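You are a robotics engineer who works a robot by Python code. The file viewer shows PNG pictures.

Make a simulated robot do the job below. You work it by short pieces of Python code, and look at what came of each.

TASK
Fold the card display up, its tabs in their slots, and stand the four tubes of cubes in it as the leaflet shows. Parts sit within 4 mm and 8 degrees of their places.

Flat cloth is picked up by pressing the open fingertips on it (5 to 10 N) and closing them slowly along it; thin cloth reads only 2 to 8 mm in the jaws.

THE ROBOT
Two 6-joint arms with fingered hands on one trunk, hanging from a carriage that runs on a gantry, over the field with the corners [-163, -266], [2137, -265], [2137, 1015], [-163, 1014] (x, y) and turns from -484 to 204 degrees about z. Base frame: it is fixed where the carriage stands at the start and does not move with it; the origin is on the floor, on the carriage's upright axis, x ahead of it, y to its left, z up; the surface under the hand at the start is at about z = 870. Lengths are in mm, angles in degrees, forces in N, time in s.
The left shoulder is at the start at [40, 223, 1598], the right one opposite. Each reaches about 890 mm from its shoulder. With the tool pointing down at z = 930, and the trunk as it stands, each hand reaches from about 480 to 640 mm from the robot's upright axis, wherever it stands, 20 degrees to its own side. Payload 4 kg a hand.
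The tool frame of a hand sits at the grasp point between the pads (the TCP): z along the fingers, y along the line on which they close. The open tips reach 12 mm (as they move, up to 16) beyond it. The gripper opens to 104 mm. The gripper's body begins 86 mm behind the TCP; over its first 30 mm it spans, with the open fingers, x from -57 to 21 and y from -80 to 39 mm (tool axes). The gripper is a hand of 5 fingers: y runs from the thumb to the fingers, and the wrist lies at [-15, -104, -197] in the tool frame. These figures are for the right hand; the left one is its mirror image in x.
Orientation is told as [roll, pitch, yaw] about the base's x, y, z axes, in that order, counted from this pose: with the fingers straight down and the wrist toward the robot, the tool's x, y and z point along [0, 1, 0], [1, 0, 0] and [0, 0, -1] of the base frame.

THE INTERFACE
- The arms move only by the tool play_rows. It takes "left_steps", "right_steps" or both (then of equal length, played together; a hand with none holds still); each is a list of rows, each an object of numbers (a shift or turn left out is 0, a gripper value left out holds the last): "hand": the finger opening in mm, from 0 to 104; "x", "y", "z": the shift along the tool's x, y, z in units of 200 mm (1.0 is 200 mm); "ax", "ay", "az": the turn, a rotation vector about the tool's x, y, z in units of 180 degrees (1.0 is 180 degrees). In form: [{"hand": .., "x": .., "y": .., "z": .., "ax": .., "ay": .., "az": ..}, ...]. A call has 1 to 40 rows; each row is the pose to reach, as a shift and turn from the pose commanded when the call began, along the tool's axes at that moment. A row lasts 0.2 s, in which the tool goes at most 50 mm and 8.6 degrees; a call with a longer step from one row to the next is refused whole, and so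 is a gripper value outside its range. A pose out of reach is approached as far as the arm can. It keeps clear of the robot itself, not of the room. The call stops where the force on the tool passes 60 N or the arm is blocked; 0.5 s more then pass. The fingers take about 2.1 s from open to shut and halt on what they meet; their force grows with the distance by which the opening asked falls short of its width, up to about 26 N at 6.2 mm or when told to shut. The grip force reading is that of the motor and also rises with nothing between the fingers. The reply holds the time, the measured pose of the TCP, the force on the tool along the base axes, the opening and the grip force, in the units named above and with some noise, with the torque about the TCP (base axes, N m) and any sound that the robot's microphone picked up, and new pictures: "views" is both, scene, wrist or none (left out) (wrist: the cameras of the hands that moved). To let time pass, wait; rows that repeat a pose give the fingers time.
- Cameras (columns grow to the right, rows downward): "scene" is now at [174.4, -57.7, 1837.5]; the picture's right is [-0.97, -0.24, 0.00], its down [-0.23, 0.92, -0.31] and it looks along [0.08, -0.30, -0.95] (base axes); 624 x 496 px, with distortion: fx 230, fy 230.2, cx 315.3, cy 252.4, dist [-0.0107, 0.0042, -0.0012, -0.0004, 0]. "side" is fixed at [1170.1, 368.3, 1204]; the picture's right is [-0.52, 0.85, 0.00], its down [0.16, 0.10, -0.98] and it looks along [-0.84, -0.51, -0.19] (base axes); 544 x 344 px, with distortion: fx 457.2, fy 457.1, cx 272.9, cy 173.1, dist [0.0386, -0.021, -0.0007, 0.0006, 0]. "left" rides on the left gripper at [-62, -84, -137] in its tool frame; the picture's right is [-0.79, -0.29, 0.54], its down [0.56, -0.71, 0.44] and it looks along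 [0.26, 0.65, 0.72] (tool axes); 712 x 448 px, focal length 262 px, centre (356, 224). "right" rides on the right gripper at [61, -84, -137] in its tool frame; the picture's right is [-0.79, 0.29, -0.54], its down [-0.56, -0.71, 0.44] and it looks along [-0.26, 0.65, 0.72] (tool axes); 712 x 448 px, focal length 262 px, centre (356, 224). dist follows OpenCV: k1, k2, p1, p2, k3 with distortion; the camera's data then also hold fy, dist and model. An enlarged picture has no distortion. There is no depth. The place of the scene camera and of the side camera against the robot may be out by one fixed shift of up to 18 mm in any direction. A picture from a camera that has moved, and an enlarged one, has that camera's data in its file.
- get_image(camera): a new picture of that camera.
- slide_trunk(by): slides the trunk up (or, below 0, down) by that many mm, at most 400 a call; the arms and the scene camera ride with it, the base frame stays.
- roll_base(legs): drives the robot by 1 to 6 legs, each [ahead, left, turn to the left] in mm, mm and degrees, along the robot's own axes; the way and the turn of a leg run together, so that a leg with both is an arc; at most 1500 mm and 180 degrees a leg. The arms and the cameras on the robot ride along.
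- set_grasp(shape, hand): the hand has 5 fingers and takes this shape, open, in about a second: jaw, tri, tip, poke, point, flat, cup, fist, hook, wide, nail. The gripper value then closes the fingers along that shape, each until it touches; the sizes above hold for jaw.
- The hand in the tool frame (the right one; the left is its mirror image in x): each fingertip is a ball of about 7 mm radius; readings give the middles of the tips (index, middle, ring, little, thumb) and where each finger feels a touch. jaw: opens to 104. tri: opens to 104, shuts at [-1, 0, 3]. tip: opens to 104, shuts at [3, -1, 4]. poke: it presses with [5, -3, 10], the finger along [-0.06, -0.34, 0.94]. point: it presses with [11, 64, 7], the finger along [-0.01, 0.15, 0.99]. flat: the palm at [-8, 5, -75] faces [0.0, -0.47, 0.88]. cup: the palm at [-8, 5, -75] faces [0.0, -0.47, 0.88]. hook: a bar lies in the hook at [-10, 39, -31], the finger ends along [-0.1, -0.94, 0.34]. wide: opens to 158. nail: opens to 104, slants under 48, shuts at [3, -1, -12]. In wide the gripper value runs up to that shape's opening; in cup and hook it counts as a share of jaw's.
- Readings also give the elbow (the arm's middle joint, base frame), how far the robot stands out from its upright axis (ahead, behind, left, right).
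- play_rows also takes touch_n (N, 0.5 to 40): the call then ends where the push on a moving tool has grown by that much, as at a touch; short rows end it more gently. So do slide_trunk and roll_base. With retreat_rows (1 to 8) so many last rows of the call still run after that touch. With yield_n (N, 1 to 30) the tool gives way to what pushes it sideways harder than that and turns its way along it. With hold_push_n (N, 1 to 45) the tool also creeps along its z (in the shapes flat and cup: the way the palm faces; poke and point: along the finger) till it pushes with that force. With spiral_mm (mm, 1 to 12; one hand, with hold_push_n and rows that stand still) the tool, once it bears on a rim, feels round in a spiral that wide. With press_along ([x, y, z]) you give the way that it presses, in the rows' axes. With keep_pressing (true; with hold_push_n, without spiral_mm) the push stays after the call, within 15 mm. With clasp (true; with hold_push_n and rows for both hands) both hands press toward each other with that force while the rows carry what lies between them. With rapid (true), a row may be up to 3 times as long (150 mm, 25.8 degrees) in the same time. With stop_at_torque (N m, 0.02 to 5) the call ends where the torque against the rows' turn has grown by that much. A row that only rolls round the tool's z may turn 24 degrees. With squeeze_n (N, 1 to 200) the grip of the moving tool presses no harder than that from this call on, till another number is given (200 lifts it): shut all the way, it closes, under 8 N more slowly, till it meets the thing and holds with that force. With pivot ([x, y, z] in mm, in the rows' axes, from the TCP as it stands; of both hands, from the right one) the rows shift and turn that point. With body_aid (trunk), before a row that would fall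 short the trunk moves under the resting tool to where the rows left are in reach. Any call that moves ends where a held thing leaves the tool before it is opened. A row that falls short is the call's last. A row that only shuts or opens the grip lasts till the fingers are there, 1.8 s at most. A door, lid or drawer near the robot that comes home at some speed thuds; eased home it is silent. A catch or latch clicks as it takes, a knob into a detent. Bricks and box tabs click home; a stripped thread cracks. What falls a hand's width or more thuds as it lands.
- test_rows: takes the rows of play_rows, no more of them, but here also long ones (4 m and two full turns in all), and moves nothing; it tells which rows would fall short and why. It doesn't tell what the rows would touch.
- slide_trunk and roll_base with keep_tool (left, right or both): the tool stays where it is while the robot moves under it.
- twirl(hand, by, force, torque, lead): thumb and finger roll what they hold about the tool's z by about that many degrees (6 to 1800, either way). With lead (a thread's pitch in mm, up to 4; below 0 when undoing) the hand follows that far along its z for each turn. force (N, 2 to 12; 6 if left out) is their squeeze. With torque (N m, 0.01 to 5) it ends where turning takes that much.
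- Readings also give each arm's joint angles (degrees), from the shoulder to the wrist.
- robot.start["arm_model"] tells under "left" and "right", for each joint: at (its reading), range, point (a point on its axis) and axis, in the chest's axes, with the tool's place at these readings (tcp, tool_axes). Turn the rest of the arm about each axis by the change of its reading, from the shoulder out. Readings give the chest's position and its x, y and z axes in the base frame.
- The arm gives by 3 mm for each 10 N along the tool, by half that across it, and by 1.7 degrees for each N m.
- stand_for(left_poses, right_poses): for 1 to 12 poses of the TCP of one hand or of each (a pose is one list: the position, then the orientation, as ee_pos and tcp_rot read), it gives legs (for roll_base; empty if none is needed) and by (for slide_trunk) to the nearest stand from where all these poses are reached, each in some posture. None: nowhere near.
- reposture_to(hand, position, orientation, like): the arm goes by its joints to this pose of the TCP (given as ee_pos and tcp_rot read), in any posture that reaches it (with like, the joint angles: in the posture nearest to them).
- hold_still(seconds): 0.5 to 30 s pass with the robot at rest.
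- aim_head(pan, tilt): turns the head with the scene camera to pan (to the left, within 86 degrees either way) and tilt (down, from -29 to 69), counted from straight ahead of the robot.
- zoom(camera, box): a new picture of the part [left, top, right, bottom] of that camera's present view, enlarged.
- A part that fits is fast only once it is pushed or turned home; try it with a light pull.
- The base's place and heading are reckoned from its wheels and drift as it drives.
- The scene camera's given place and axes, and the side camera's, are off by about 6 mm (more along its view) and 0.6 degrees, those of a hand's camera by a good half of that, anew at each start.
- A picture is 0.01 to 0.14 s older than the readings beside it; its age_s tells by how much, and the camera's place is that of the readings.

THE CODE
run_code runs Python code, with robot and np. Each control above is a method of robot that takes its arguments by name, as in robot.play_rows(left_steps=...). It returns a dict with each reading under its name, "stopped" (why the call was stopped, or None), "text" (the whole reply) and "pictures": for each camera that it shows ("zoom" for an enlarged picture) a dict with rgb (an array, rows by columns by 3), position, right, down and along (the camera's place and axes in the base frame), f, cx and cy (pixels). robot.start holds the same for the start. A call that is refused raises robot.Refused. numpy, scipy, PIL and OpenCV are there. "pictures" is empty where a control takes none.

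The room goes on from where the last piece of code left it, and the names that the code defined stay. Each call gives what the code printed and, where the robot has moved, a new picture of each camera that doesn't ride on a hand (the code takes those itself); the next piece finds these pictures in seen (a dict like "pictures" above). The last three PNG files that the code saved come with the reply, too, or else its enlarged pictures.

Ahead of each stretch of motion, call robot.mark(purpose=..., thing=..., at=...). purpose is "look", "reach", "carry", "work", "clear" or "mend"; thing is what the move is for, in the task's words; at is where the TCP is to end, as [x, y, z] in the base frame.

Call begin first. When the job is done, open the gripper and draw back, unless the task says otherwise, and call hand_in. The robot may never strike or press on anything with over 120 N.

Request:
begin()

```text
The code runs in /workdir/runs/start0.
time_s: 0.0
left_ee_pos: [592.9, 424.8, 1103.8]
left_tcp_rot: [0.1, 0.0, 0.0]
left_ft_force: [0.1, -0.2, -0.6]
left_moment: [0.0, 0.01, 0.03]
left_gripper_width: 103.8
left_finger_force: 0.1
left_shape: jaw
left_fingertips: [[-10.7, 57.6, 2.8], [9.7, 58.9, 4.0], [31.0, 59.3, 0.1], [56.1, 54.9, -18.4], [0.1, -58.9, 2.8]]
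left_joint angles: [21.3, 19.4, 0.0, 72.8, 22.1, -58.2, -6.7]
left_elbow: [186.0, 336.4, 1307.4]
right_ee_pos: [407.0, -493.4, 1185.5]
right_tcp_rot: [0.0, -0.1, 0.1]
right_ft_force: [-0.4, 0.4, 0.0]
right_moment: [0.01, -0.01, -0.01]
right_gripper_width: 103.7
right_finger_force: 0.0
right_shape: jaw
right_fingertips: [[11.5, 58.6, 2.4], [-10.8, 59.5, 4.1], [-30.7, 59.5, 0.0], [-55.0, 54.7, -17.5], [-0.3, -58.4, 1.9]]
right_joint angles: [-36.4, 75.9, 0.0, 113.3, 32.1, -31.4, 47.2]
right_elbow: [16.2, -556.2, 1509.2]
trunk travel left (down, up): [-771.0, 29.0]
robot x, y, heading: [0.7, -2.0, 0.0]
stands out: [668.0, 94.0, 487.0, 630.0]
chest position: [0.1, -0.0, 1597.4]
chest axes: [[1.0, 0.0, 0.0], [0.0, 1.0, 0.0], [0.0, 0.0, 1.0]]
head pan, tilt: [-76.0, 71.7]
at 0 s; pictures: scene, side
```

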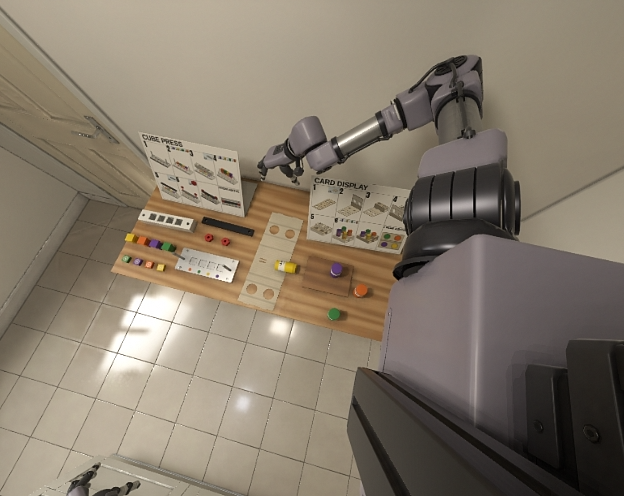

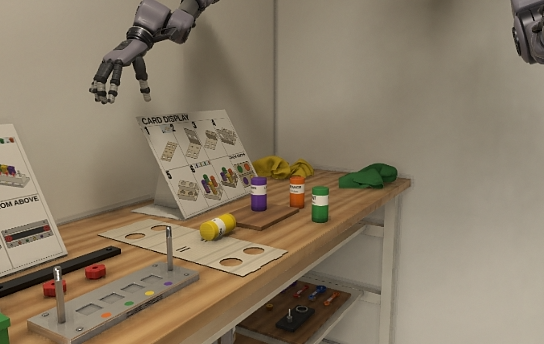

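```python
from PIL import Image
print(robot.start.keys())
for k,v in robot.start['pictures'].items():
    print(k,{a:(b if a!='rgb' else b.shape) for a,b in v.items()})
print(robot.start['arm_model'])
z=robot.zoom(camera='scene',box=[300,170,410,260]); Image.fromarray(z['pictures']['zoom']['rgb']).save('a.png')
print({a:(b if a!='rgb' else b.shape) for a,b in z['pictures']['zoom'].items()})
z=robot.zoom(camera='side',box=[130,100,270,230]); Image.fromarray(z['pictures']['zoom']['rgb']).save('b.png')
z=robot.zoom(camera='scene',box=[225,200,385,328]); Image.fromarray(z['pictures']['zoom']['rgb']).save('c.png')
```

```text
dict_keys(['stopped', 'text', 'time_s', 'left_ee_pos', 'left_tcp_rot', 'left_ft_force', 'left_moment', 'left_gripper_width', 'left_finger_force', 'left_shape', 'left_fingertips', 'left_joint angles', 'left_elbow', 'right_ee_pos', 'right_tcp_rot', 'right_ft_force', 'right_moment', 'right_gripper_width', 'right_finger_force', 'right_shape', 'right_fingertips', 'right_joint angles', 'right_elbow', 'trunk travel left (down, up)', 'robot x, y, heading', 'stands out', 'chest position', 'chest axes', 'head pan, tilt', 'pictures', 'arm_model'])
scene {'position': array([ 174.4,  -57.7, 1837.5]), 'right': array([-0.9703, -0.2418,  0.    ]), 'down': array([-0.2295,  0.9213, -0.3139]), 'along': array([ 0.0759, -0.3046, -0.9495]), 'f': 230.0, 'cx': 315.3, 'cy': 252.4, 'fy': 230.2, 'dist': array([-0.0107,  0.0042, -0.0012, -0.0004,  0.    ]), 'model': 'radial', 'age_s': 0.035, 'rgb': (496, 624, 3)}
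right {'position': array([ 323.1, -430.6, 1322.7]), 'right': array([ 0.2908, -0.7885,  0.542 ]), 'down': array([-0.705 , -0.5595, -0.4358]), 'along': array([ 0.6469, -0.2554, -0.7185]), 'f': 262.1, 'cx': 356.0, 'cy': 224.0, 'age_s': 0.022, 'rgb': (448, 712, 3)}
left {'position': array([ 508.2,  364.3, 1241.7]), 'right': array([-0.2883, -0.7892, -0.5423]), 'down': array([-0.7062,  0.5577, -0.436 ]), 'along': array([ 0.6466,  0.2573, -0.7181]), 'f': 262.1, 'cx': 356.0, 'cy': 224.0, 'age_s': 0.028, 'rgb': (448, 712, 3)}
side {'position': array([1170.1,  368.3, 1204. ]), 'right': array([-0.5228,  0.8524,  0.    ]), 'down': array([ 0.1602,  0.0982, -0.9822]), 'along': array([-0.8373, -0.5135, -0.1879]), 'f': 457.2, 'cx': 272.9, 'cy': 173.1, 'fy': 457.1, 'dist': array([ 0.0386, -0.021 , -0.0007,  0.0006,  0.    ]), 'model': 'radial', 'age_s': 0.051, 'rgb': (344, 544, 3)}
{'left': {'at': [21.3, 19.43, 0.0, 72.79, 22.14, -58.19, -6.65], 'range': [[-66.0, 170.0], [-23.0, 147.0], [0.0, 0.0], [2.0, 144.0], [-164.0, 164.0], [-115.0, 115.0], [-172.0, 172.0]], 'point': [[40.0, 152.4, 0.0], [40.0, 223.0, 0.0], [75.4, 257.3, -90.7], [186.1, 337.5, -291.3], [285.6, 356.8, -311.4], [488.1, 439.7, -297.5], [521.2, 439.7, -341.4]], 'axis': [[0.0, -1.0, 0.0], [0.9317, 0.0, 0.3633], [0.0, 0.0, 0.0], [0.1209, -0.943, -0.31], [-0.9913, -0.0985, -0.087], [0.0925, -0.9933, 0.0697], [-0.6018, 0.0, 0.7986]], 'slides': [False, False, False, False, False, False, False], 'tcp': [592.5, 424.7, -494.7], 'tool_axes': [[0.0, 1.0, 0.0], [1.0, 0.0, 0.0], [0.0, 0.0, -1.0]]}, 'right': {'at': [-36.44, 75.89, 0.0, 113.28, 32.07, -31.43, 47.17], 'range': [[-66.0, 170.0], [-23.0, 147.0], [0.0, 0.0], [2.0, 144.0], [-164.0, 164.0], [-115.0, 115.0], [-172.0, 172.0]], 'point': [[40.0, -152.3, 0.0], [40.0, -223.0, 0.0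], [25.0, -323.1, -20.2], [14.5, -556.7, -85.5], [98.8, -545.8, -144.3], [302.7, -507.8, -215.0], [335.8, -507.8, -259.0]], 'axis': [[0.0, -1.0, 0.0], [-0.8044, 0.0, 0.594], [0.0, 0.0, 0.0], [0.5761, -0.2438, 0.7802], [0.7962, 0.3833, -0.4681], [0.5864, -0.6796, 0.4408], [0.6016, 0.001, -0.7988]], 'slides': [False, False, False, False, False, False, False], 'tcp': [407.1, -492.6, -412.3], 'tool_axes': [[-0.0008, 1.0, 0.0006], [1.0, 0.0008, -0.0003], [-0.0003, 0.0006, -1.0]]}}
{'position': array([ 174.4,  -57.7, 1837.5]), 'right': array([-0.9703, -0.2418,  0.    ]), 'down': array([-0.2295,  0.9213, -0.3139]), 'along': array([ 0.0759, -0.3046, -0.9495]), 'f': 1267.4, 'cx': 92.5, 'cy': 454.4, 'age_s': 0.035, 'rgb': (497, 624, 3)}
at 0 s; pictures: a.png, b.png, c.png
```

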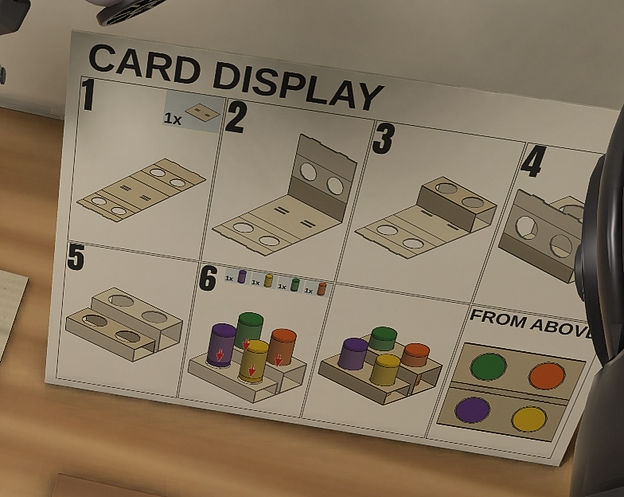

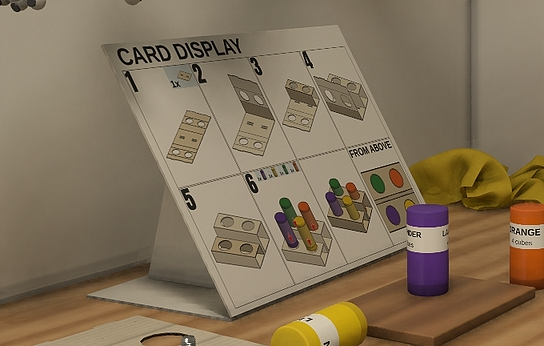

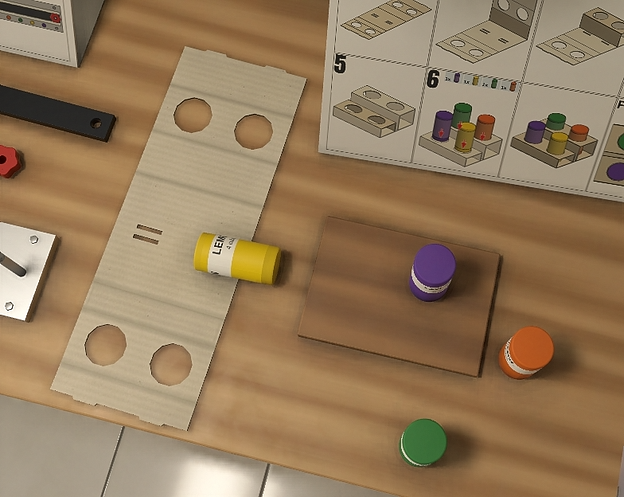

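```python
def Z(cam,box,name=None):
    z=robot.zoom(camera=cam,box=box)['pictures']['zoom']
    if name: Image.fromarray(z['rgb']).save(name)
    return z
z1=Z('scene',[308,182,368,222],'a.png')
z2=Z('scene',[355,186,415,232],'b.png')
z3=Z('scene',[305,210,385,255],'c.png')
```

```text
at 0 s; pictures: a.png, b.png, c.png
```

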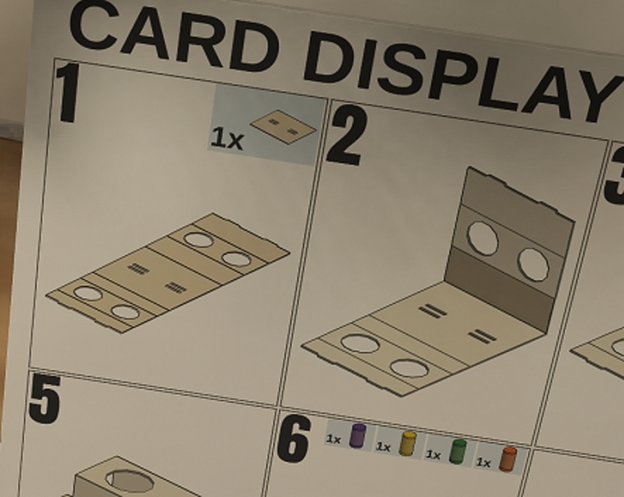

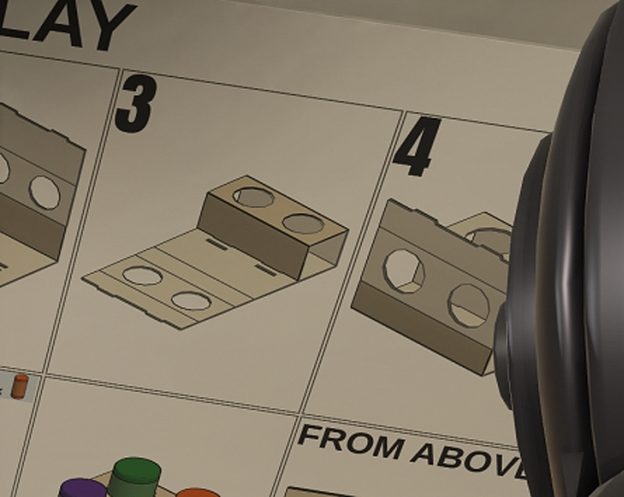

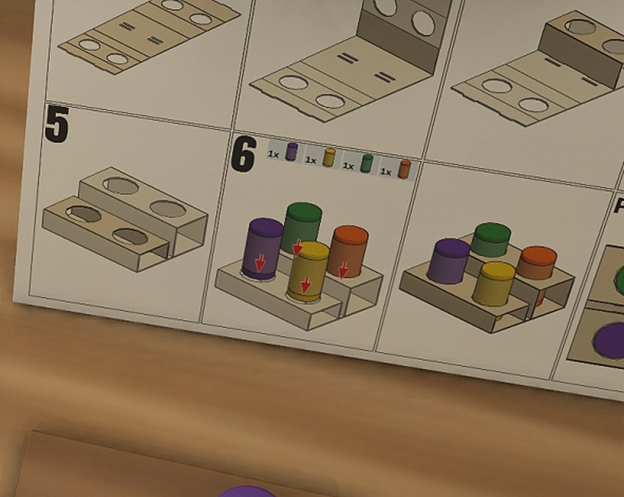

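```python
zA=Z('scene',[250,205,325,265],'a.png')
zB=Z('scene',[232,255,307,315],'b.png')
zC=Z('side',[90,200,300,290],'c.png')
```

```text
at 0 s; pictures: a.png, b.png, c.png
```

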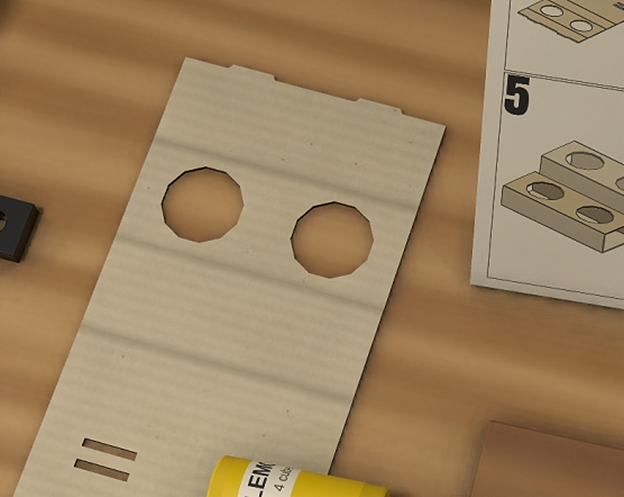

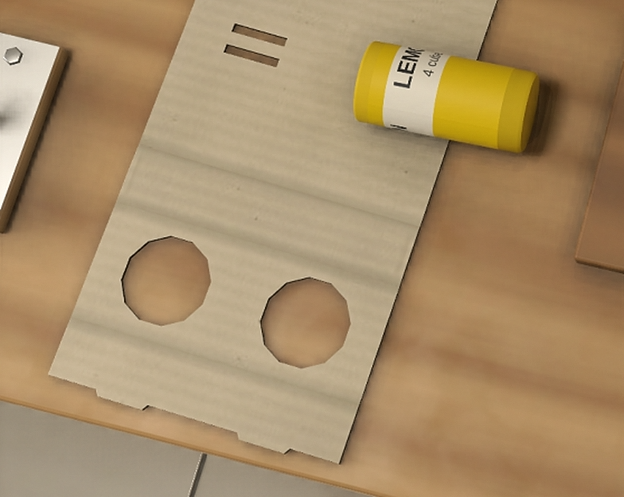

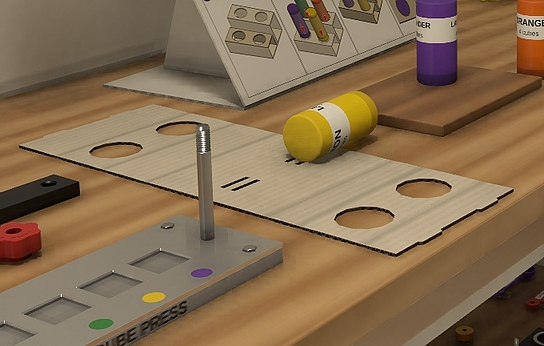

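```python
import cv2
def ray(p,u,v):
    f=p['f']; fy=p.get('fy',f)
    x=(u-p['cx'])/f; y=(v-p['cy'])/fy
    if 'dist' in p and p['dist'] is not None:
        K=np.array([[f,0,p['cx']],[0,fy,p['cy']],[0,0,1]])
        x,y=cv2.undistortPoints(np.array([[[u,v]]],float),K,np.array(p['dist'],float)).ravel()
    d=x*np.array(p['right'])+y*np.array(p['down'])+np.array(p['along'])
    return np.array(p['position'],float),d/np.linalg.norm(d)
def onz(p,u,v,z):
    o,d=ray(p,u,v); return o+d*(z-o[2])/d[2]
def tri(obs):
    A=np.zeros((3,3));b=np.zeros(3);R=[]
    for p,u,v in obs:
        o,d=ray(p,u,v);M=np.eye(3)-np.outer(d,d);A+=M;b+=M@o;R.append((o,M))
    x=np.linalg.solve(A,b)
    return x,[float(np.linalg.norm(M@(x-o))) for o,M in R]
def proj(p,X):
    X=np.atleast_2d(np.array(X,float))-np.array(p['position'])
    x=X@np.array(p['right']);y=X@np.array(p['down']);z=X@np.array(p['along'])
    x=x/z;y=y/z
    if 'dist' in p and p['dist'] is not None:
        k1,k2,p1,p2,k3=p['dist'];r2=x*x+y*y;s=1+k1*r2+k2*r2*r2+k3*r2**3
        x,y=x*s+2*p1*x*y+p2*(r2+2*x*x),y*s+p1*(r2+2*y*y)+2*p2*x*y
    return np.stack([p['cx']+p['f']*x,p['cy']+p.get('fy',p['f'])*y],1)
np.set_printoptions(precision=1,suppress=True,linewidth=150)
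print(tri([(zA,185,57),(zC,19,147)]))
print(tri([(zA,446,125),(zC,158,104)]))
print(tri([(zB,49,374),(zC,397,254)]))
print(tri([(zB,340,463),(zC,514,189)]))
print(tri([(zB,166,281),(zC,364,217)]))
print(tri([(zB,305,322),(zC,424,188)]))
print(tri([(zA,202,204),(zC,115,150)]))
for nm,p,pts in [('A',zA,[(185,57),(446,125),(231,65),(274,75),(358,98),(402,108),(202,204),(332,240),(154,138),(414,209),(117,236),(380,309),(80,328),(346,402),(85,438),(137,452),(82,447),(135,461),(77,458),(129,472),(74,467),(127,481)]),('B',zB,[(49,374),(340,463),(166,281),(305,322),(97,395),(143,409),(238,440),(286,454),(140,145),(420,228),(113,210),(397,292),(74,318),(361,405),(0,402),(380,497)])]:
    for q in pts: print(nm,q,onz(p,*q,872))
```

```text
(array([ 503.5, -522. ,  856.4]), [2.4762067424313527, 2.4762067424311534])
(array([ 344.5, -513.6,  859. ]), [0.42965672309182373, 0.4296567230917766])
(array([519.9, -90.3, 857.7]), [3.3127920418261043, 3.3127920418261647])
(array([362.9, -84.1, 857.7]), [3.212420348096953, 3.212420348096919])
(array([ 477.8, -150.1,  858.4]), [3.9133262704305807, 3.9133262704305465])
(array([ 401.3, -146.8,  858.3]), [3.2704754272208256, 3.270475427220972])
(array([ 466.8, -436.4,  857.8]), [3.3895069668514943, 3.3895069668516906])
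A (185, 57) [ 496.4 -512.5  872. ]
A (446, 125) [ 342.  -507.1  872. ]
A (231, 65) [ 469.6 -514.   872. ]
A (274, 75) [ 444.2 -513.8  872. ]
A (358, 98) [ 394.3 -511.4  872. ]
A (402, 108) [ 368.6 -511.4  872. ]
A (202, 204) [ 460.2 -428.1  872. ]
A (332, 240) [ 384.7 -424.7  872. ]
A (154, 138) [ 498.1 -460.   872. ]
A (414, 209) [ 345.9 -453.5  872. ]
A (117, 236) [ 499.8 -398.5  872. ]
A (380, 309) [ 348.4 -392.2  872. ]
A (80, 328) [ 502.5 -342.4  872. ]
A (346, 402) [ 351.8 -336.7  872. ]
A (85, 438) [ 480.4 -284.   872. ]
A (137, 452) [ 451.3 -283.3  872. ]
A (82, 447) [ 480.3 -278.9  872. ]
A (135, 461) [ 450.8 -278.4  872. ]
A (77, 458) [ 481.  -272.5  872. ]
A (129, 472) [ 452.  -271.8  872. ]
A (74, 467) [ 481.  -267.4  872. ]
A (127, 481) [ 451.5 -266.9  872. ]
B (49, 374) [513.1 -87.  872. ]
B (340, 463) [358.6 -80.9 872. ]
B (166, 281) [ 471.3 -145.5  872. ]
B (305, 322) [ 396.4 -142.8  872. ]
B (97, 395) [486.2 -83.1 872. ]
B (143, 409) [461.7 -82.1 872. ]
B (238, 440) [411.  -79.2 872. ]
B (286, 454) [385.8 -78.5 872. ]
B (140, 145) [ 507.6 -209.5  872. ]
B (420, 228) [ 353.7 -202.9  872. ]
B (113, 210) [ 509.8 -173.6  872. ]
B (397, 292) [ 355.7 -168.6  872. ]
B (74, 318) [ 510.4 -116.5  872. ]
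B (361, 405) [ 356.8 -110.3  872. ]
B (0, 402) [532.  -68.1 872. ]
B (380, 497) [334.7 -70.1 872. ]
at 0 s; pictures: none, as the robot has not moved
```

```python
def G(cam,name=None):
    p=robot.get_image(camera=cam)['pictures'][cam]
    if name: Image.fromarray(p['rgb']).save(name)
    return p
pr0=G('right','a.png'); pl0=G('left','b.png')
ps0=G('scene'); pd0=G('side')
Z('scene',[200,110,420,290],'c.png')
```

```text
at 0 s; pictures: a.png, b.png, c.png
```

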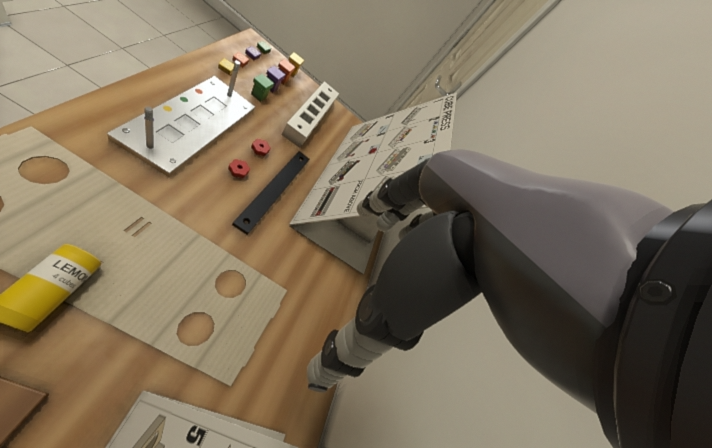

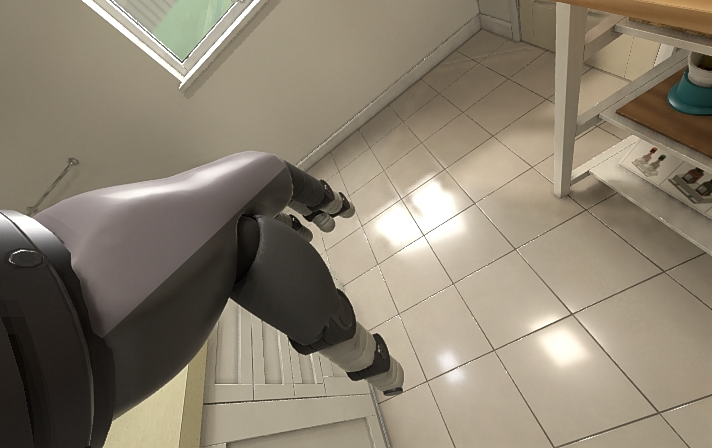

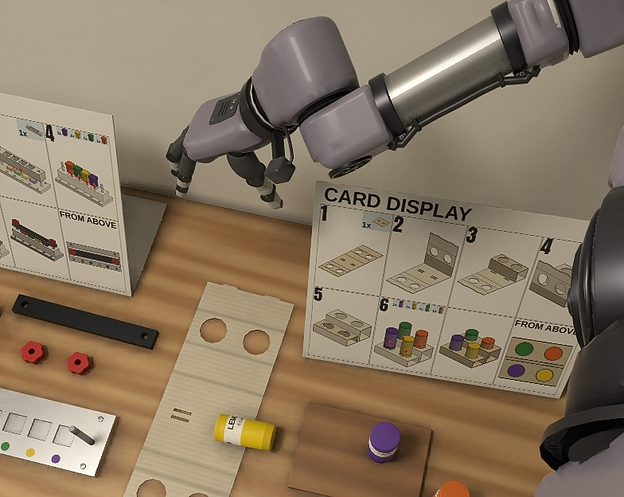

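```python
r1=Z('right',[160,260,300,395],'a.png')
s1=Z('side',[92,212,182,262],'b.png')
s2=Z('side',[205,235,295,285],'c.png')
```

```text
at 0 s; pictures: a.png, b.png, c.png
```

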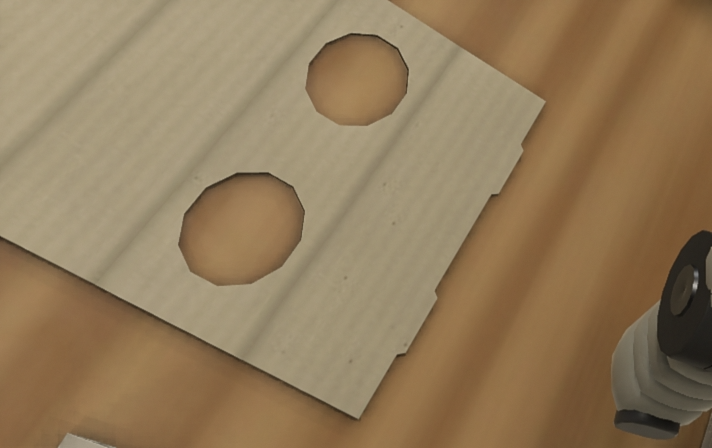

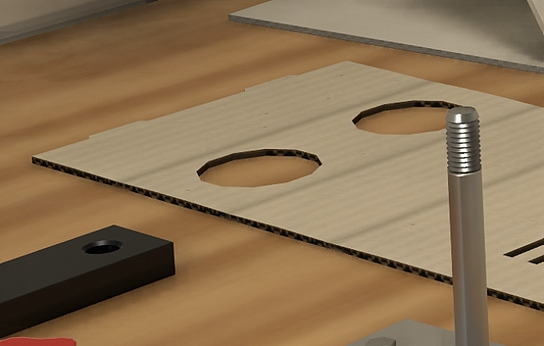

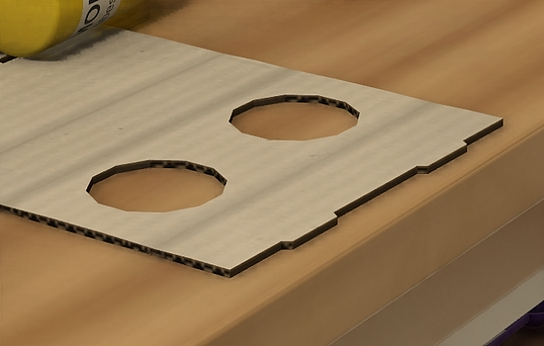

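```python
r2=Z('right',[90,195,190,258],'a.png')
r3=Z('right',[0,110,130,230],'b.png')
s3=Z('side',[190,165,340,260],'c.png')
```

```text
at 0 s; pictures: a.png, b.png, c.png
```

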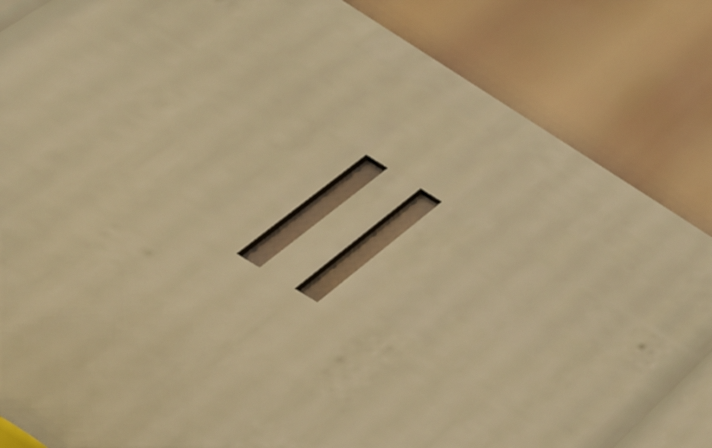

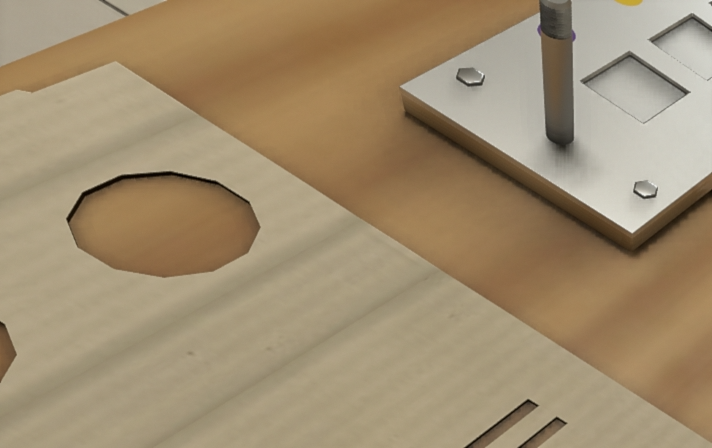

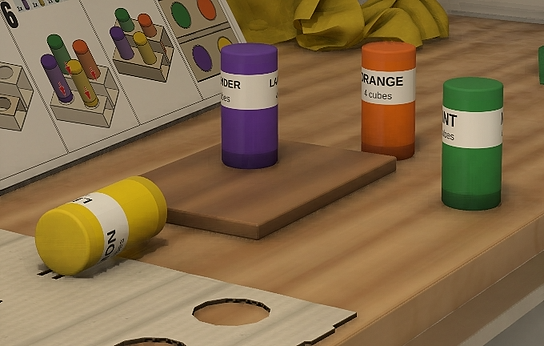

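```python
for zz in (870,873,876):
  print('z',zz)
  P={}
  for nm,p,q in [('farP',r1,(545,101)),('farM',r1,(359,417)),('hP',r1,(357,80)),('hM',r1,(242,229)),('nearP',r3,(117,62)),('hnP',r3,(163,224)),
    ('sN1',r2,(366,155)),('sN2',r2,(387,168)),('sN3',r2,(237,253)),('sN4',r2,(259,267)),('sF1',r2,(420,189)),('sF2',r2,(441,202)),('sF3',r2,(295,289)),('sF4',r2,(317,302)),
    ('t1',r1,(521,145)),('t2',r1,(524,151)),('t3',r1,(499,194)),('t4',r1,(491,195)),('t5',r1,(435,290)),('t6',r1,(437,298)),('t7',r1,(405,353)),('t8',r1,(396,355))]:
    P[nm]=onz(p,*q,zz)
    if zz==873: print(nm,P[nm])
  print('width',np.linalg.norm(P['farP']-P['farM']),'len',np.linalg.norm(P['farP']-P['nearP']))
print('scene z=858')
Q={}
for nm,p,q in [('farP',zA,(185,57)),('farM',zA,(446,125)),('nearP',zB,(49,374)),('nearM',zB,(340,463)),('hP',zA,(202,204)),('hM',zA,(332,240)),('hnP',zB,(166,281)),('hnM',zB,(305,322)),('sF',zA,(109.5,449.5)),('sN',zA,(102,469.5))]:
    Q[nm]=onz(p,*q,858); print(nm,Q[nm])
print('width',np.linalg.norm(Q['farP']-Q['farM']),np.linalg.norm(Q['nearP']-Q['nearM']),'len',np.linalg.norm(Q['farP']-Q['nearP']))
```

```text
z 870
width 155.96653298140612 len 431.3874959133817
z 873
farP [ 504.3 -518.3  873. ]
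farM [ 349.5 -511.5  873. ]
hP [ 467.2 -432.9  873. ]
hM [ 391.5 -429.6  873. ]
nearP [524.  -90.2 873. ]
hnP [ 480.3 -148.5  873. ]
sN1 [ 490.5 -272.   873. ]
sN2 [ 490.3 -276.6  873. ]
sN3 [ 460.9 -270.6  873. ]
sN4 [ 460.5 -275.2  873. ]
sF1 [ 489.9 -284.   873. ]
sF2 [ 489.7 -288.6  873. ]
sF3 [ 460.1 -282.7  873. ]
sF4 [ 460.  -287.2  873. ]
t1 [ 478.2 -518.   873. ]
t2 [ 476.3 -520.8  873. ]
t3 [ 452.3 -519.8  873. ]
t4 [ 450.1 -516.5  873. ]
t5 [ 402.9 -514.4  873. ]
t6 [ 400.4 -516.9  873. ]
t7 [ 376.4 -515.9  873. ]
t8 [ 374.3 -512.8  873. ]
width 154.932957547467 len 428.52873185828975
z 876
width 153.89938211352793 len 425.6699678031978
scene z=858
farP [ 501.1 -519.1  858. ]
farM [ 344.4 -513.7  858. ]
nearP [518.  -87.5 858. ]
nearM [361.3 -81.2 858. ]
hP [ 464.3 -433.4  858. ]
hM [ 387.7 -430.1  858. ]
hnP [ 475.7 -146.8  858. ]
hnM [ 399.6 -144.   858. ]
sF [ 470.  -284.4  858. ]
sN [ 470.4 -272.8  858. ]
width 156.76028516855575 156.80953047473858 len 431.9768772805646
at 0 s; pictures: none, as the robot has not moved
```

```python
from scipy.spatial.transform import Rotation as Rot
from scipy.optimize import least_squares
AM=robot.start['arm_model']
R0=np.array([[0,1,0],[1,0,0],[0,0,-1.]]).T
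def rpy2R(r): return Rot.from_euler('xyz',r,degrees=True).as_matrix()@R0
def R2rpy(R): return Rot.from_matrix(R@R0.T).as_euler('xyz',degrees=True)
def rot(ax,deg):
    ax=np.array(ax,float); return Rot.from_rotvec(ax/np.linalg.norm(ax)*np.radians(deg)).as_matrix()
def fk(side,q,pts=False):
    m=AM[side]; R=np.eye(3); t=np.zeros(3); PP=[]
    for i in range(7):
        p=np.array(m['point'][i]); PP.append(R@p+t)
        if i==2: continue
        Ri=rot(m['axis'][i],q[i]-m['at'][i])
        t=R@(p-Ri@p)+t; R=R@Ri
    T=R@np.array(m['tcp'])+t; RR=R@np.array(m['tool_axes']).T
    return (T,RR,np.array(PP)) if pts else (T,RR)
IDX=[0,1,3,4,5,6]
def ik(side,pos,R,chest,head,q0):
    C=rot([0,0,1],head); p=C.T@(np.array(pos)-chest); Rc=C.T@R
    rg=np.array(AM[side]['range'])[IDX]
    def full(x): q=np.zeros(7); q[IDX]=x; return q
    def f(x):
        T,RR=fk(side,full(x)); return np.r_[T-p,200*Rot.from_matrix(RR@Rc.T).as_rotvec()]
    x0=np.clip(np.array(q0,float)[IDX],rg[:,0]+.01,rg[:,1]-.01)
    s=least_squares(f,x0,bounds=(rg[:,0],rg[:,1]),max_nfev=60)
    q=full(s.x); T,RR,PP=fk(side,q,True)
    return q,np.linalg.norm(s.fun),(PP@C.T+chest)
for s in ('left','right'): print(fk(s,AM[s]['at']))
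# tubes
zT=Z('scene',[268,245,378,332],'a.png')
zL=Z('scene',[295,165,425,268],'b.png')
```

```text
(array([ 592.5,  424.7, -494.7]), array([[ 0.,  1.,  0.],
       [ 1.,  0.,  0.],
       [ 0.,  0., -1.]]))
(array([ 407.1, -492.6, -412.3]), array([[-0.,  1., -0.],
       [ 1.,  0.,  0.],
       [ 0., -0., -1.]]))
at 0 s; pictures: a.png, b.png
```

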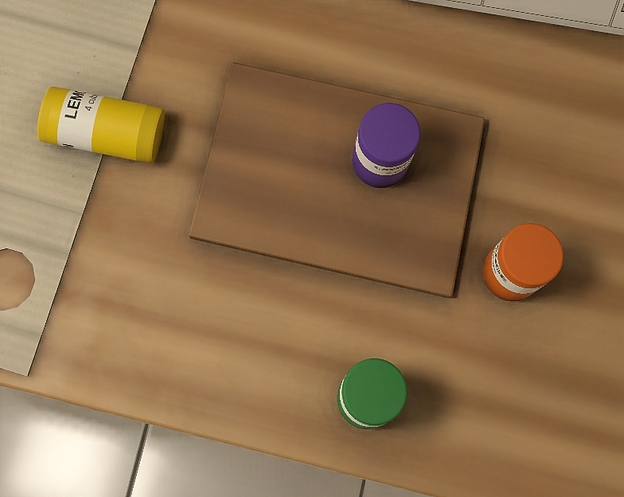

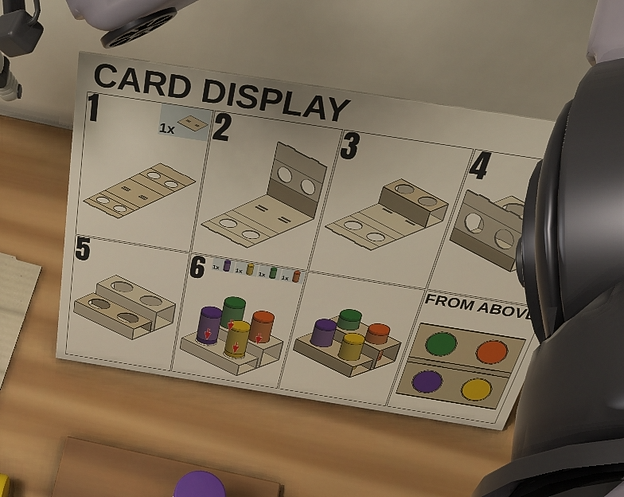

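```python
SH=np.array([2.,0.,15.])
print('purple top',tri([(zT,389,133),(s3,249,47)]))
print('orange top',tri([(zT,531,253),(s3,388,46)]))
print('green top',tri([(zT,374,390),(s3,473,83)]))
print('green bot',onz(s3,471,202,855),'orange bot',onz(s3,387,153,855))
print('yellow top end',tri([(zT,45,113),(s3,64,242)]))
print('board corner',tri([(zT,190,237),(s3,259,225)]),tri([(zT,452,295),(s3,396,156)]))
print([onz(zT,*q,868) for q in [(234,63),(485,118),(452,295),(190,237)]])
print('yellow',[onz(zT,*q,880) for q in [(48,87),(41,140),(160,110),(152,162)]])
print('leaflet',onz(zL,57,357,855),onz(zL,503,428,855))
print('leaflet top',tri([(zL,79,52),(pd0,135,112)]))
print('cube leaflet',onz(ps0,244,216,855), tri([(ps0,237,151),(pd0,12,124)]))
print('wall',onz(ps0,262,181,855),onz(ps0,305,190,855))
print('posts',tri([(pd0,168,226),(pr0,148,109)]),'plate',onz(pr0,108,134,880),onz(pr0,171,171,880),'bar',onz(pr0,233,222,878),onz(pr0,248,233,878))
print('green dia',np.linalg.norm(onz(zT,341,390,942)-onz(zT,407,390,942)))
print('hole dia',np.linalg.norm(onz(zB,122,282,858)-onz(zB,211,279,858)))
```

```text
purple top (array([ 148.8, -299.7,  956.7]), [3.283170694465535, 3.28317069446562])
orange top (array([  35.4, -243.4,  944.3]), [2.796987082262738, 2.796987082262796])
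green top (array([ 120.1, -128.4,  944.2]), [2.749336742807341, 2.7493367428074085])
green bot [ 117.4 -132.4  855. ] orange bot [  29.4 -249.7  855. ]
yellow top end (array([ 403.7, -271.5,  880.1]), [2.3042456943199134, 2.304245694319906])
board corner (array([ 273.8, -210. ,  866.3]), [3.5789378284477946, 3.578937828447941]) (array([  74.3, -214.4,  867.6]), [2.729061253540356, 2.729061253540361])
[array([ 273.9, -346.6,  868. ]), array([  75.3, -350.4,  868. ]), array([  73.1, -211.8,  868. ]), array([ 271.8, -206.6,  868. ])]
yellow [array([ 406.2, -289.9,  880. ]), array([ 399.1, -248.6,  880. ]), array([ 318. , -293.1,  880. ]), array([ 313. , -252.5,  880. ])]
leaflet [ 305.7 -425.4  855. ] [-118.2 -457.3  855. ]
leaflet top (array([ 319.9, -572.6, 1131.6]), [6.256598122203513, 6.2565981222033376])
cube leaflet [ 625.4 -467.4  855. ] (array([ 623.8, -613.3, 1121.5]), [1.1132116065281938, 1.1132116065280175])
wall [ 603.3 -673.7  855. ] [ 380.7 -675.4  855. ]
posts (array([ 600.2, -197.7,  958.7]), [1.7855638637396132, 1.7855638637393758]) plate [ 574.3 -151.2  880. ] [ 578.4 -249.5  880. ] bar [ 559.7 -376.1  878. ] [ 556.8 -407.2  878. ]
green dia 43.96493937041345
hole dia 45.85034891923453
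at 0 s; pictures: none, as the robot has not moved
```

```python
def ori(yaw=0,pitch=0,roll=0):
    # robot facing -y; yaw about z (left +), pitch>0: fingers point away from robot, roll>0: fingers point to tool +x (robot's left)
    return rot([0,0,1],-90+yaw)@rot([0,1,0],-pitch)@rot([1,0,0],roll)@R0
print(ori(0,20,0)[:,2],ori(0,0,20)[:,2],ori(0,0,0))
keys={'right':[([360,-271,895],ori(0,0,-25)),([255,-145,935],ori(-50,0,65)),([425,-500,885],ori(0,-15,0)),([425,-500,885],ori(0,-35,0)),([430,-330,930],ori(0,0,0)),([430,-330,960],ori(0,30,0)),([440,-90,885],ori(0,15,0)),([440,-90,885],ori(0,40,0)),([37,-243,950],ori(0,0,0)),([122,-128,950],ori(0,0,0)),([475,-310,950],ori(0,0,0))],
 'left':[([560,-440,890],ori(-70,20,0)),([500,-240,885],ori(-70,20,0)),([480,-240,885],ori(-45,0,0)),([520,-310,945],ori(-70,20,0))]}
qn={'right':[20,20,0,80,-20,-50,0],'left':[20,20,0,80,20,-50,0]}
for X,Y,Zc in [(400,150,1400),(400,200,1350),(400,250,1300),(400,150,1450),(400,100,1450),(400,200,1400)]:
    print('stand',X,Y,Zc)
    for s in keys:
        for p,R in keys[s]:
            q,e,PP=ik(s,p,R,np.array([X,Y,Zc]),-90,qn[s])
            print('  ',s,p,'err %.1f'%e,q[IDX].round(),'elbow',PP[3].round())
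```

```text
0, 960] err 74.3 [ -13.  -23.   93.  156.    3. -172.] elbow [ 311.  151. 1084.]
   right [440, -90, 885] err 101.6 [ -48.  -23.   99.  140.  -23. -159.] elbow [ 311.  325. 1166.]
   right [440, -90, 885] err 46.8 [ -47.  -23.   93.  147.  -39. -170.] elbow [ 311.  321. 1162.]
   right [37, -243, 950] err 0.0 [-18.  28. 123.  17. -66.  17.] elbow [  14.  177. 1103.]
   right [122, -128, 950] err 0.0 [-36.   3. 139.   1. -66.   3.] elbow [ 157.  286. 1103.]
   right [475, -310, 950] err 145.9 [ 10. -23.  91.   9. -74.  -8.] elbow [ 311.   24. 1094.]
   left [560, -440, 890] err 0.0 [ 31.   7.  59.  62. -76. -81.] elbow [ 664.  -92. 1123.]
   left [500, -240, 885] err 0.0 [ -7.   0. 108.  53. -80. -70.] elbow [ 623.  121. 1055.]
   left [480, -240, 885] err 6.7 [ -8. -23. 110.   8. -78. -53.] elbow [ 489.  126. 1082.]
   left [520, -310, 945] err 0.0 [  5.   4. 106.  56. -85. -61.] elbow [ 646.   50. 1061.]
stand 400 200 1350
   right [360, -271, 895] err 129.9 [ 11. -23.  92. -19. -72. -12.] elbow [ 311.   73. 1044.]
   right [255, -145, 935] err 10.2 [-42. -23. 130.  31. -22.  24.] elbow [ 311.  349. 1094.]
   right [425, -500, 885] err 33.3 [ 62. -23.   5. -22. -44.  31.] elbow [ 311. -134. 1229.]
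   right [425, -500, 885] err 75.1 [ 64. -23.   8. -13. -57.  27.] elbow [ 311. -137. 1236.]
   right [430, -330, 930] err 105.3 [ 22. -23.  84.  -2. -76.  -1.] elbow [ 311.   15. 1067.]
   right [430, -330, 960] err 117.8 [ -2. -23. 103.  31. -38. -43.] elbow [ 311.  139. 1033.]
   right [440, -90, 885] err 130.0 [ -45.  -23.  104.  135.  -23. -152.] elbow [ 311.  362. 1104.]
   right [440, -90, 885] err 71.5 [ -44.  -23.  101.  140.  -35. -160.] elbow [ 311.  359. 1102.]
   right [37, -243, 950] err 0.0 [ -6.  28. 123.  20. -77.  15.] elbow [  17.  163. 1044.]
   right [122, -128, 950] err 0.0 [-22.   4. 142.   2. -82.   3.] elbow [ 155.  263. 1021.]
   right [475, -310, 950] err 140.3 [ 23. -23.  84.   5. -81.  -1.] elbow [ 311.    9. 1070.]
   left [560, -440, 890] err 0.0 [ 42.   6.  49.  60. -77. -80.] elbow [ 661.  -90. 1115.]
   left [500, -240, 885] err 0.0 [  2.  -0. 108.  52. -85. -63.] elbow [ 622.  120. 1007.]
   left [480, -240, 885] err 6.1 [  1. -23. 109.   6. -86. -49.] elbow [ 489.  122. 1034.]
   left [520, -310, 945] err 0.0 [ 15.   4. 102.  56. -89. -56.] elbow [ 645.   44. 1025.]
stand 400 250 1300
   right [360, -271, 895] err 122.6 [ 23. -23.  84. -22. -80.  -8.] elbow [ 311.   57. 1021.]
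   right [255, -145, 935] err 20.0 [-32. -23. 133.  18. -33.  37.] elbow [ 311.  354. 1016.]
   right [425, -500, 885] err 52.2 [ 66. -23.   6. -21. -45.  30.] elbow [ 311.  -93. 1201.]
   right [425, -500, 885] err 96.3 [ 68. -22.   8. -12. -57.  26.] elbow [ 307.  -97. 1210.]
   right [430, -330, 930] err 95.5 [ 34. -23.  75.  -5. -80.   4.] elbow [ 311.    9. 1053.]
   right [430, -330, 960] err 116.9 [ 12. -23.  99.  16. -48. -26.] elbow [311. 117. 996.]
   right [440, -90, 885] err 155.1 [-31. -23. 126.  42. -51. -48.] elbow [ 311.  349. 1014.]
   right [440, -90, 885] err 94.5 [ -40.  -23.  106.  133.  -32. -151.] elbow [ 311.  389. 1037.]
   right [37, -243, 950] err 0.0 [  7.  25. 119.  22. -87.  12.] elbow [ 32. 141. 994.]
   right [122, -128, 950] err 0.0 [ -7.   3. 141.   3. -96.   3.] elbow [156. 224. 955.]
   right [475, -310, 950] err 130.0 [ 36. -23.  74.   2. -84.   5.] elbow [ 311.   -1. 1062.]
   left [560, -440, 890] err 1.1 [ 62.   6.  20.  61. -73. -89.] elbow [ 658. -106. 1165.]
   left [500, -240, 885] err 0.0 [ 11.  -0. 105.  52. -89. -57.] elbow [622. 115. 968.]
   left [480, -240, 885] err 2.0 [ 12. -23. 106.   3. -91. -45.] elbow [489. 117. 996.]
   left [520, -310, 945] err 0.0 [ 25.   3.  97.  55. -92. -53.] elbow [ 643.   38. 1001.]
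stand 400 150 1450
   right [360, -271, 895] err 87.7 [ -15.  -23.   70. -116.  -19.   75.] elbow [ 311.  161. 1136.]
   right [255, -145, 935] err 0.0 [-45. -12. 117.  69.  -6.  -6.] elbow [ 250.  325. 1190.]
   right [425, -500, 885] err 34.6 [ 52. -23.   3. -33. -34.  39.] elbow [ 311. -159. 1279.]
   right [425, -500, 885] err 74.4 [ 54. -23.   7. -18. -49.  29.] elbow [ 311. -165. 1289.]
   right [430, -330, 930] err 98.7 [  9. -23.  81.  -1. -59.  -6.] elbow [ 311.   32. 1141.]
   right [430, -330, 960] err 45.6 [ -12.  -23.   88.  153.    3. -172.] elbow [ 311.  147. 1134.]
   right [440, -90, 885] err 72.9 [ -43.  -23.   91.  152.  -17. -172.] elbow [ 311.  302. 1197.]
   right [440, -90, 885] err 25.6 [ -43.  -23.   87.  149.  -35. -172.] elbow [ 311.  306. 1199.]
   right [37, -243, 950] err 0.0 [-18.  23. 115.  15. -59.  11.] elbow [  43.  179. 1139.]
   right [122, -128, 950] err 0.0 [-36.   3. 130.   1. -57.   2.] elbow [ 162.  288. 1155.]
   right [475, -310, 950] err 134.1 [  8. -23.  83.   8. -63. -10.] elbow [ 311.   34. 1141.]
   left [560, -440, 890] err 0.0 [ 38.   6.  37.  65. -70. -95.] elbow [ 661. -124. 1199.]
   left [500, -240, 885] err 0.0 [ -6.   0.  98.  55. -75. -77.] elbow [ 625.  114. 1105.]
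   left [480, -240, 885] err 0.0 [ -9. -21. 102.   8. -69. -54.] elbow [ 497.  130. 1129.]
   left [520, -310, 945] err 0.0 [  5.   3.  97.  56. -80. -69.] elbow [ 644.   52. 1110.]
stand 400 100 1450
   right [360, -271, 895] err 129.5 [-13. -23.  94. -15. -45. -17.] elbow [ 311.  100. 1134.]
   right [255, -145, 935] err 7.0 [-52.  -5. 120. 101.  -3. -32.] elbow [ 210.  311. 1215.]
   right [425, -500, 885] err 20.1 [ 52. -23.   2. -28. -37.  35.] elbow [ 311. -208. 1279.]
   right [425, -500, 885] err 45.2 [ 53. -23.   7. -15. -53.  27.] elbow [ 311. -213. 1286.]
   right [430, -330, 930] err 111.8 [ -1. -23.  92.   5. -60. -12.] elbow [ 311.   34. 1133.]
   right [430, -330, 960] err 60.2 [ -20.  -23.   91.  153.   -6. -172.] elbow [ 311.  142. 1143.]
   right [440, -90, 885] err 70.9 [ -50.  -23.   93.  146.  -22. -166.] elbow [ 311.  283. 1223.]
   right [440, -90, 885] err 25.6 [ -49.  -23.   88.  149.  -40. -172.] elbow [ 311.  281. 1221.]
   right [37, -243, 950] err 0.0 [-28.  27. 121.  13. -54.  17.] elbow [  22.  179. 1165.]
   right [122, -128, 950] err 0.0 [-46.   3. 133.   0. -51.   3.] elbow [ 160.  286. 1189.]
   right [475, -310, 950] err 146.6 [ -2. -23.  94.  14. -64. -16.] elbow [ 311.   40. 1132.]
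   left [560, -440, 890] err 0.0 [ 22.   7.  63.  64. -74. -85.] elbow [ 666.  -99. 1146.]
   left [500, -240, 885] err 0.0 [-14.   0. 105.  55. -74. -78.] elbow [ 625.  113. 1109.]
   left [480, -240, 885] err 3.7 [-17. -23. 109.  10. -69. -58.] elbow [ 489.  124. 1138.]
   left [520, -310, 945] err 0.0 [ -4.   4. 106.  57. -80. -68.] elbow [ 647.   52. 1106.]
stand 400 200 1400
   right [360, -271, 895] err 117.5 [  8. -23.  82. -25. -59.  -7.] elbow [ 311.   84. 1091.]
   right [255, -145, 935] err 0.0 [-40. -22. 121.  32. -14.  23.] elbow [ 304.  342. 1136.]
   right [425, -500, 885] err 47.5 [ 57. -23.   5. -29. -37.  36.] elbow [ 311. -122. 1253.]
   right [425, -500, 885] err 89.0 [ 59. -22.   7. -16. -51.  28.] elbow [ 308. -129. 1264.]
   right [430, -330, 930] err 95.3 [ 19. -23.  77.  -4. -66.  -1.] elbow [ 311.   27. 1111.]
   right [430, -330, 960] err 54.1 [  -4.  -23.   90.  156.   14. -172.] elbow [ 311.  152. 1082.]
   right [440, -90, 885] err 102.1 [ -39.  -23.   95.  153.  -15. -172.] elbow [ 311.  336. 1135.]
   right [440, -90, 885] err 47.0 [ -40.  -23.   92.  148.  -34. -170.] elbow [ 311.  342. 1139.]
   right [37, -243, 950] err 0.0 [ -8.  23. 116.  17. -69.  10.] elbow [  42.  173. 1082.]
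   right [122, -128, 950] err 0.0 [-25.   3. 134.   1. -71.   2.] elbow [ 160.  281. 1077.]
   right [475, -310, 950] err 130.6 [ 20. -23.  78.   4. -71.  -3.] elbow [ 311.   23. 1113.]
   left [560, -440, 890] err 2.9 [ 52.   6.  20.  64. -69. -98.] elbow [ 659. -129. 1214.]
   left [500, -240, 885] err 0.0 [  1.   0.  99.  53. -80. -70.] elbow [ 623.  121. 1057.]
   left [480, -240, 885] err 0.0 [ -1. -22. 102.   6. -77. -50.] elbow [ 495.  133. 1080.]
   left [520, -310, 945] err 0.0 [ 13.   3.  95.  56. -84. -63.] elbow [ 642.   51. 1073.]
at 0 s; pictures: none, as the robot has not moved
```

```python
def margin(side,q):
    rg=np.array(AM[side]['range'])[IDX]; x=q[IDX]
    return np.minimum(x-rg[:,0],rg[:,1]-x)
TIPL=np.array([-11,64,7.])
def Lp(tip,R): return np.array(tip)-R@TIPL
RL=ori(-45,10,-20)
print('L finger dir',RL@np.array([0.01,.15,.99]),'wrist',RL@(np.array([15,-104,-197])-TIPL),'cam',RL@(np.array([-62,-84,-137])-TIPL))
keys={'right':[([360,-271,895],ori(0,0,-25)),([255,-145,935],ori(-50,0,65)),([415,-500,885],ori(0,-15,0)),([415,-440,925],ori(0,0,0)),([420,-410,950],ori(0,50,0)),([425,-380,900],ori(0,0,0)),([430,-280,940],ori(0,0,0))],
 'left':[(Lp([495,-445,880],RL),RL),(Lp([505,-265,880],RL),RL)]}
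res=[]
for X in (520,560,600):
  for Y in (0,50,100):
    for Zc in (1400,1460,1520):
      worst=[]
      for s in keys:
        for p,R in keys[s]:
            q,e,PP=ik(s,p,R,np.array([X,Y,Zc]),-90,qn[s])
            worst.append(-e if e>0.5 else margin(s,q).min())
      res.append((min(worst),X,Y,Zc,np.round(worst)))
for r_ in sorted(res,key=lambda a:-a[0])[:8]: print(r_)
print(robot.stand_for(right_poses=[[425,-480,900,0,0,-90]])['text'])
```

```text
L finger dir [-0.5  0.  -0.9] wrist [206.   72.8 150.9] cam [122.8 120.9 124.7]
(np.float64(-10.249255093453616), 600, 100, 1460, array([  4.,  16.,  15.,  11.,  -5.,   8.,  -1.,   5., -10.]))
(np.float64(-17.749767162947016), 600, 50, 1460, array([  2.,  11.,  13.,   9.,  -8.,   6.,  -9.,   3., -18.]))
(np.float64(-23.32901333675571), 600, 0, 1460, array([  1.,   6.,  12.,   7., -14.,   4., -16.,   0., -23.]))
(np.float64(-25.813411888422422), 600, 100, 1520, array([  9.,  25.,  -2.,  13., -26.,  11.,   4.,   9.,   2.]))
(np.float64(-26.77259627258694), 560, 100, 1460, array([-10.,  17.,  11.,   6.,  -6.,   2., -27.,   9.,   3.]))
(np.float64(-27.099498611307588), 560, 100, 1520, array([  4.,  25.,  -4.,   8., -27.,   6., -10.,  12.,   7.]))
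(np.float64(-27.88336118248805), 600, 100, 1400, array([ -5.,   6.,  14.,   9.,   9.,   5., -14.,   2., -28.]))
(np.float64(-28.409683556543186), 600, 50, 1520, array([  8.,  20.,  15.,  11., -28.,   9.,   2.,   6.,   1.]))
legs: []
by: -200.0
at 0 s; pictures: scene, side
```

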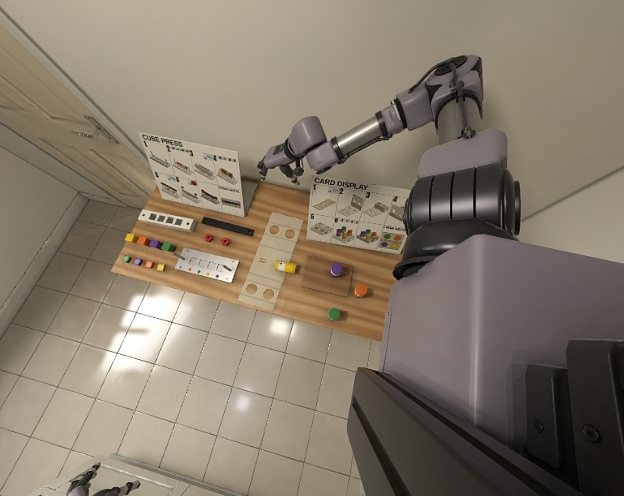

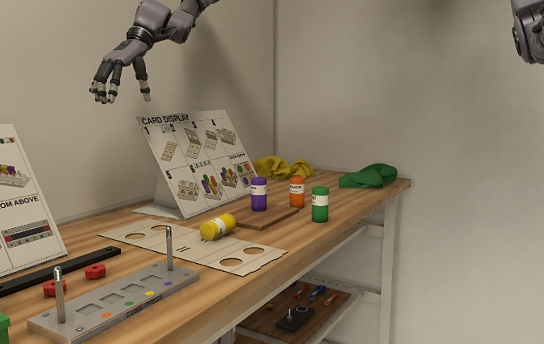

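```python
h1=Z('side',[70,0,240,110],'a.png')
h2=Z('scene',[250,105,350,190],'b.png')
h3=Z('right',[290,320,380,400],'c.png')
st=robot.start
Tr=np.array(st['right_ee_pos']);Rr=rpy2R(st['right_tcp_rot'])
for t in st['right_fingertips']+[[61,-84,-137],[-15,-104,-197],[-15,-71,-153],[-8,5,-75]]:
    X=Tr+Rr@np.array(t)
    print(t,proj(h1,X-SH),proj(h2,X-SH),proj(h3,X))
```

```text
[11.5, 58.6, 2.4] [[146.5 317.8]] [[ 97.7 438.8]] [[ 517.9 -616.3]]
[-10.8, 59.5, 4.1] [[124.8 319.6]] [[108.5 409.2]] [[ 633. -527.]]
[-30.7, 59.5, 0.0] [[106.2 313.4]] [[117.3 377.5]] [[ 753.6 -463.5]]
[-55.0, 54.7, -17.5] [[ 88.2 288.8]] [[131.8 326.1]] [[ 960.9 -393.3]]
[-0.3, -58.4, 1.9] [[256.2 312.7]] [[295.3 462.8]] [[272.3 325.8]]
[61, -84, -137] [[329.7 129.3]] [[291.7 406.6]] [[4372.3 4438.9]]
[-15, -104, -197] [[273.5  57.9]] [[370.5 189.4]] [[-3095.5 -1839.2]]
[-15, -71, -153] [[245.1 111.5]] [[305.1 249. ]] [[6893.7 1890.4]]
[-8, 5, -75] [[180.4 210.2]] [[173.9 340.6]] [[1058.8 -487.3]]
at 0 s; pictures: a.png, b.png, c.png
```

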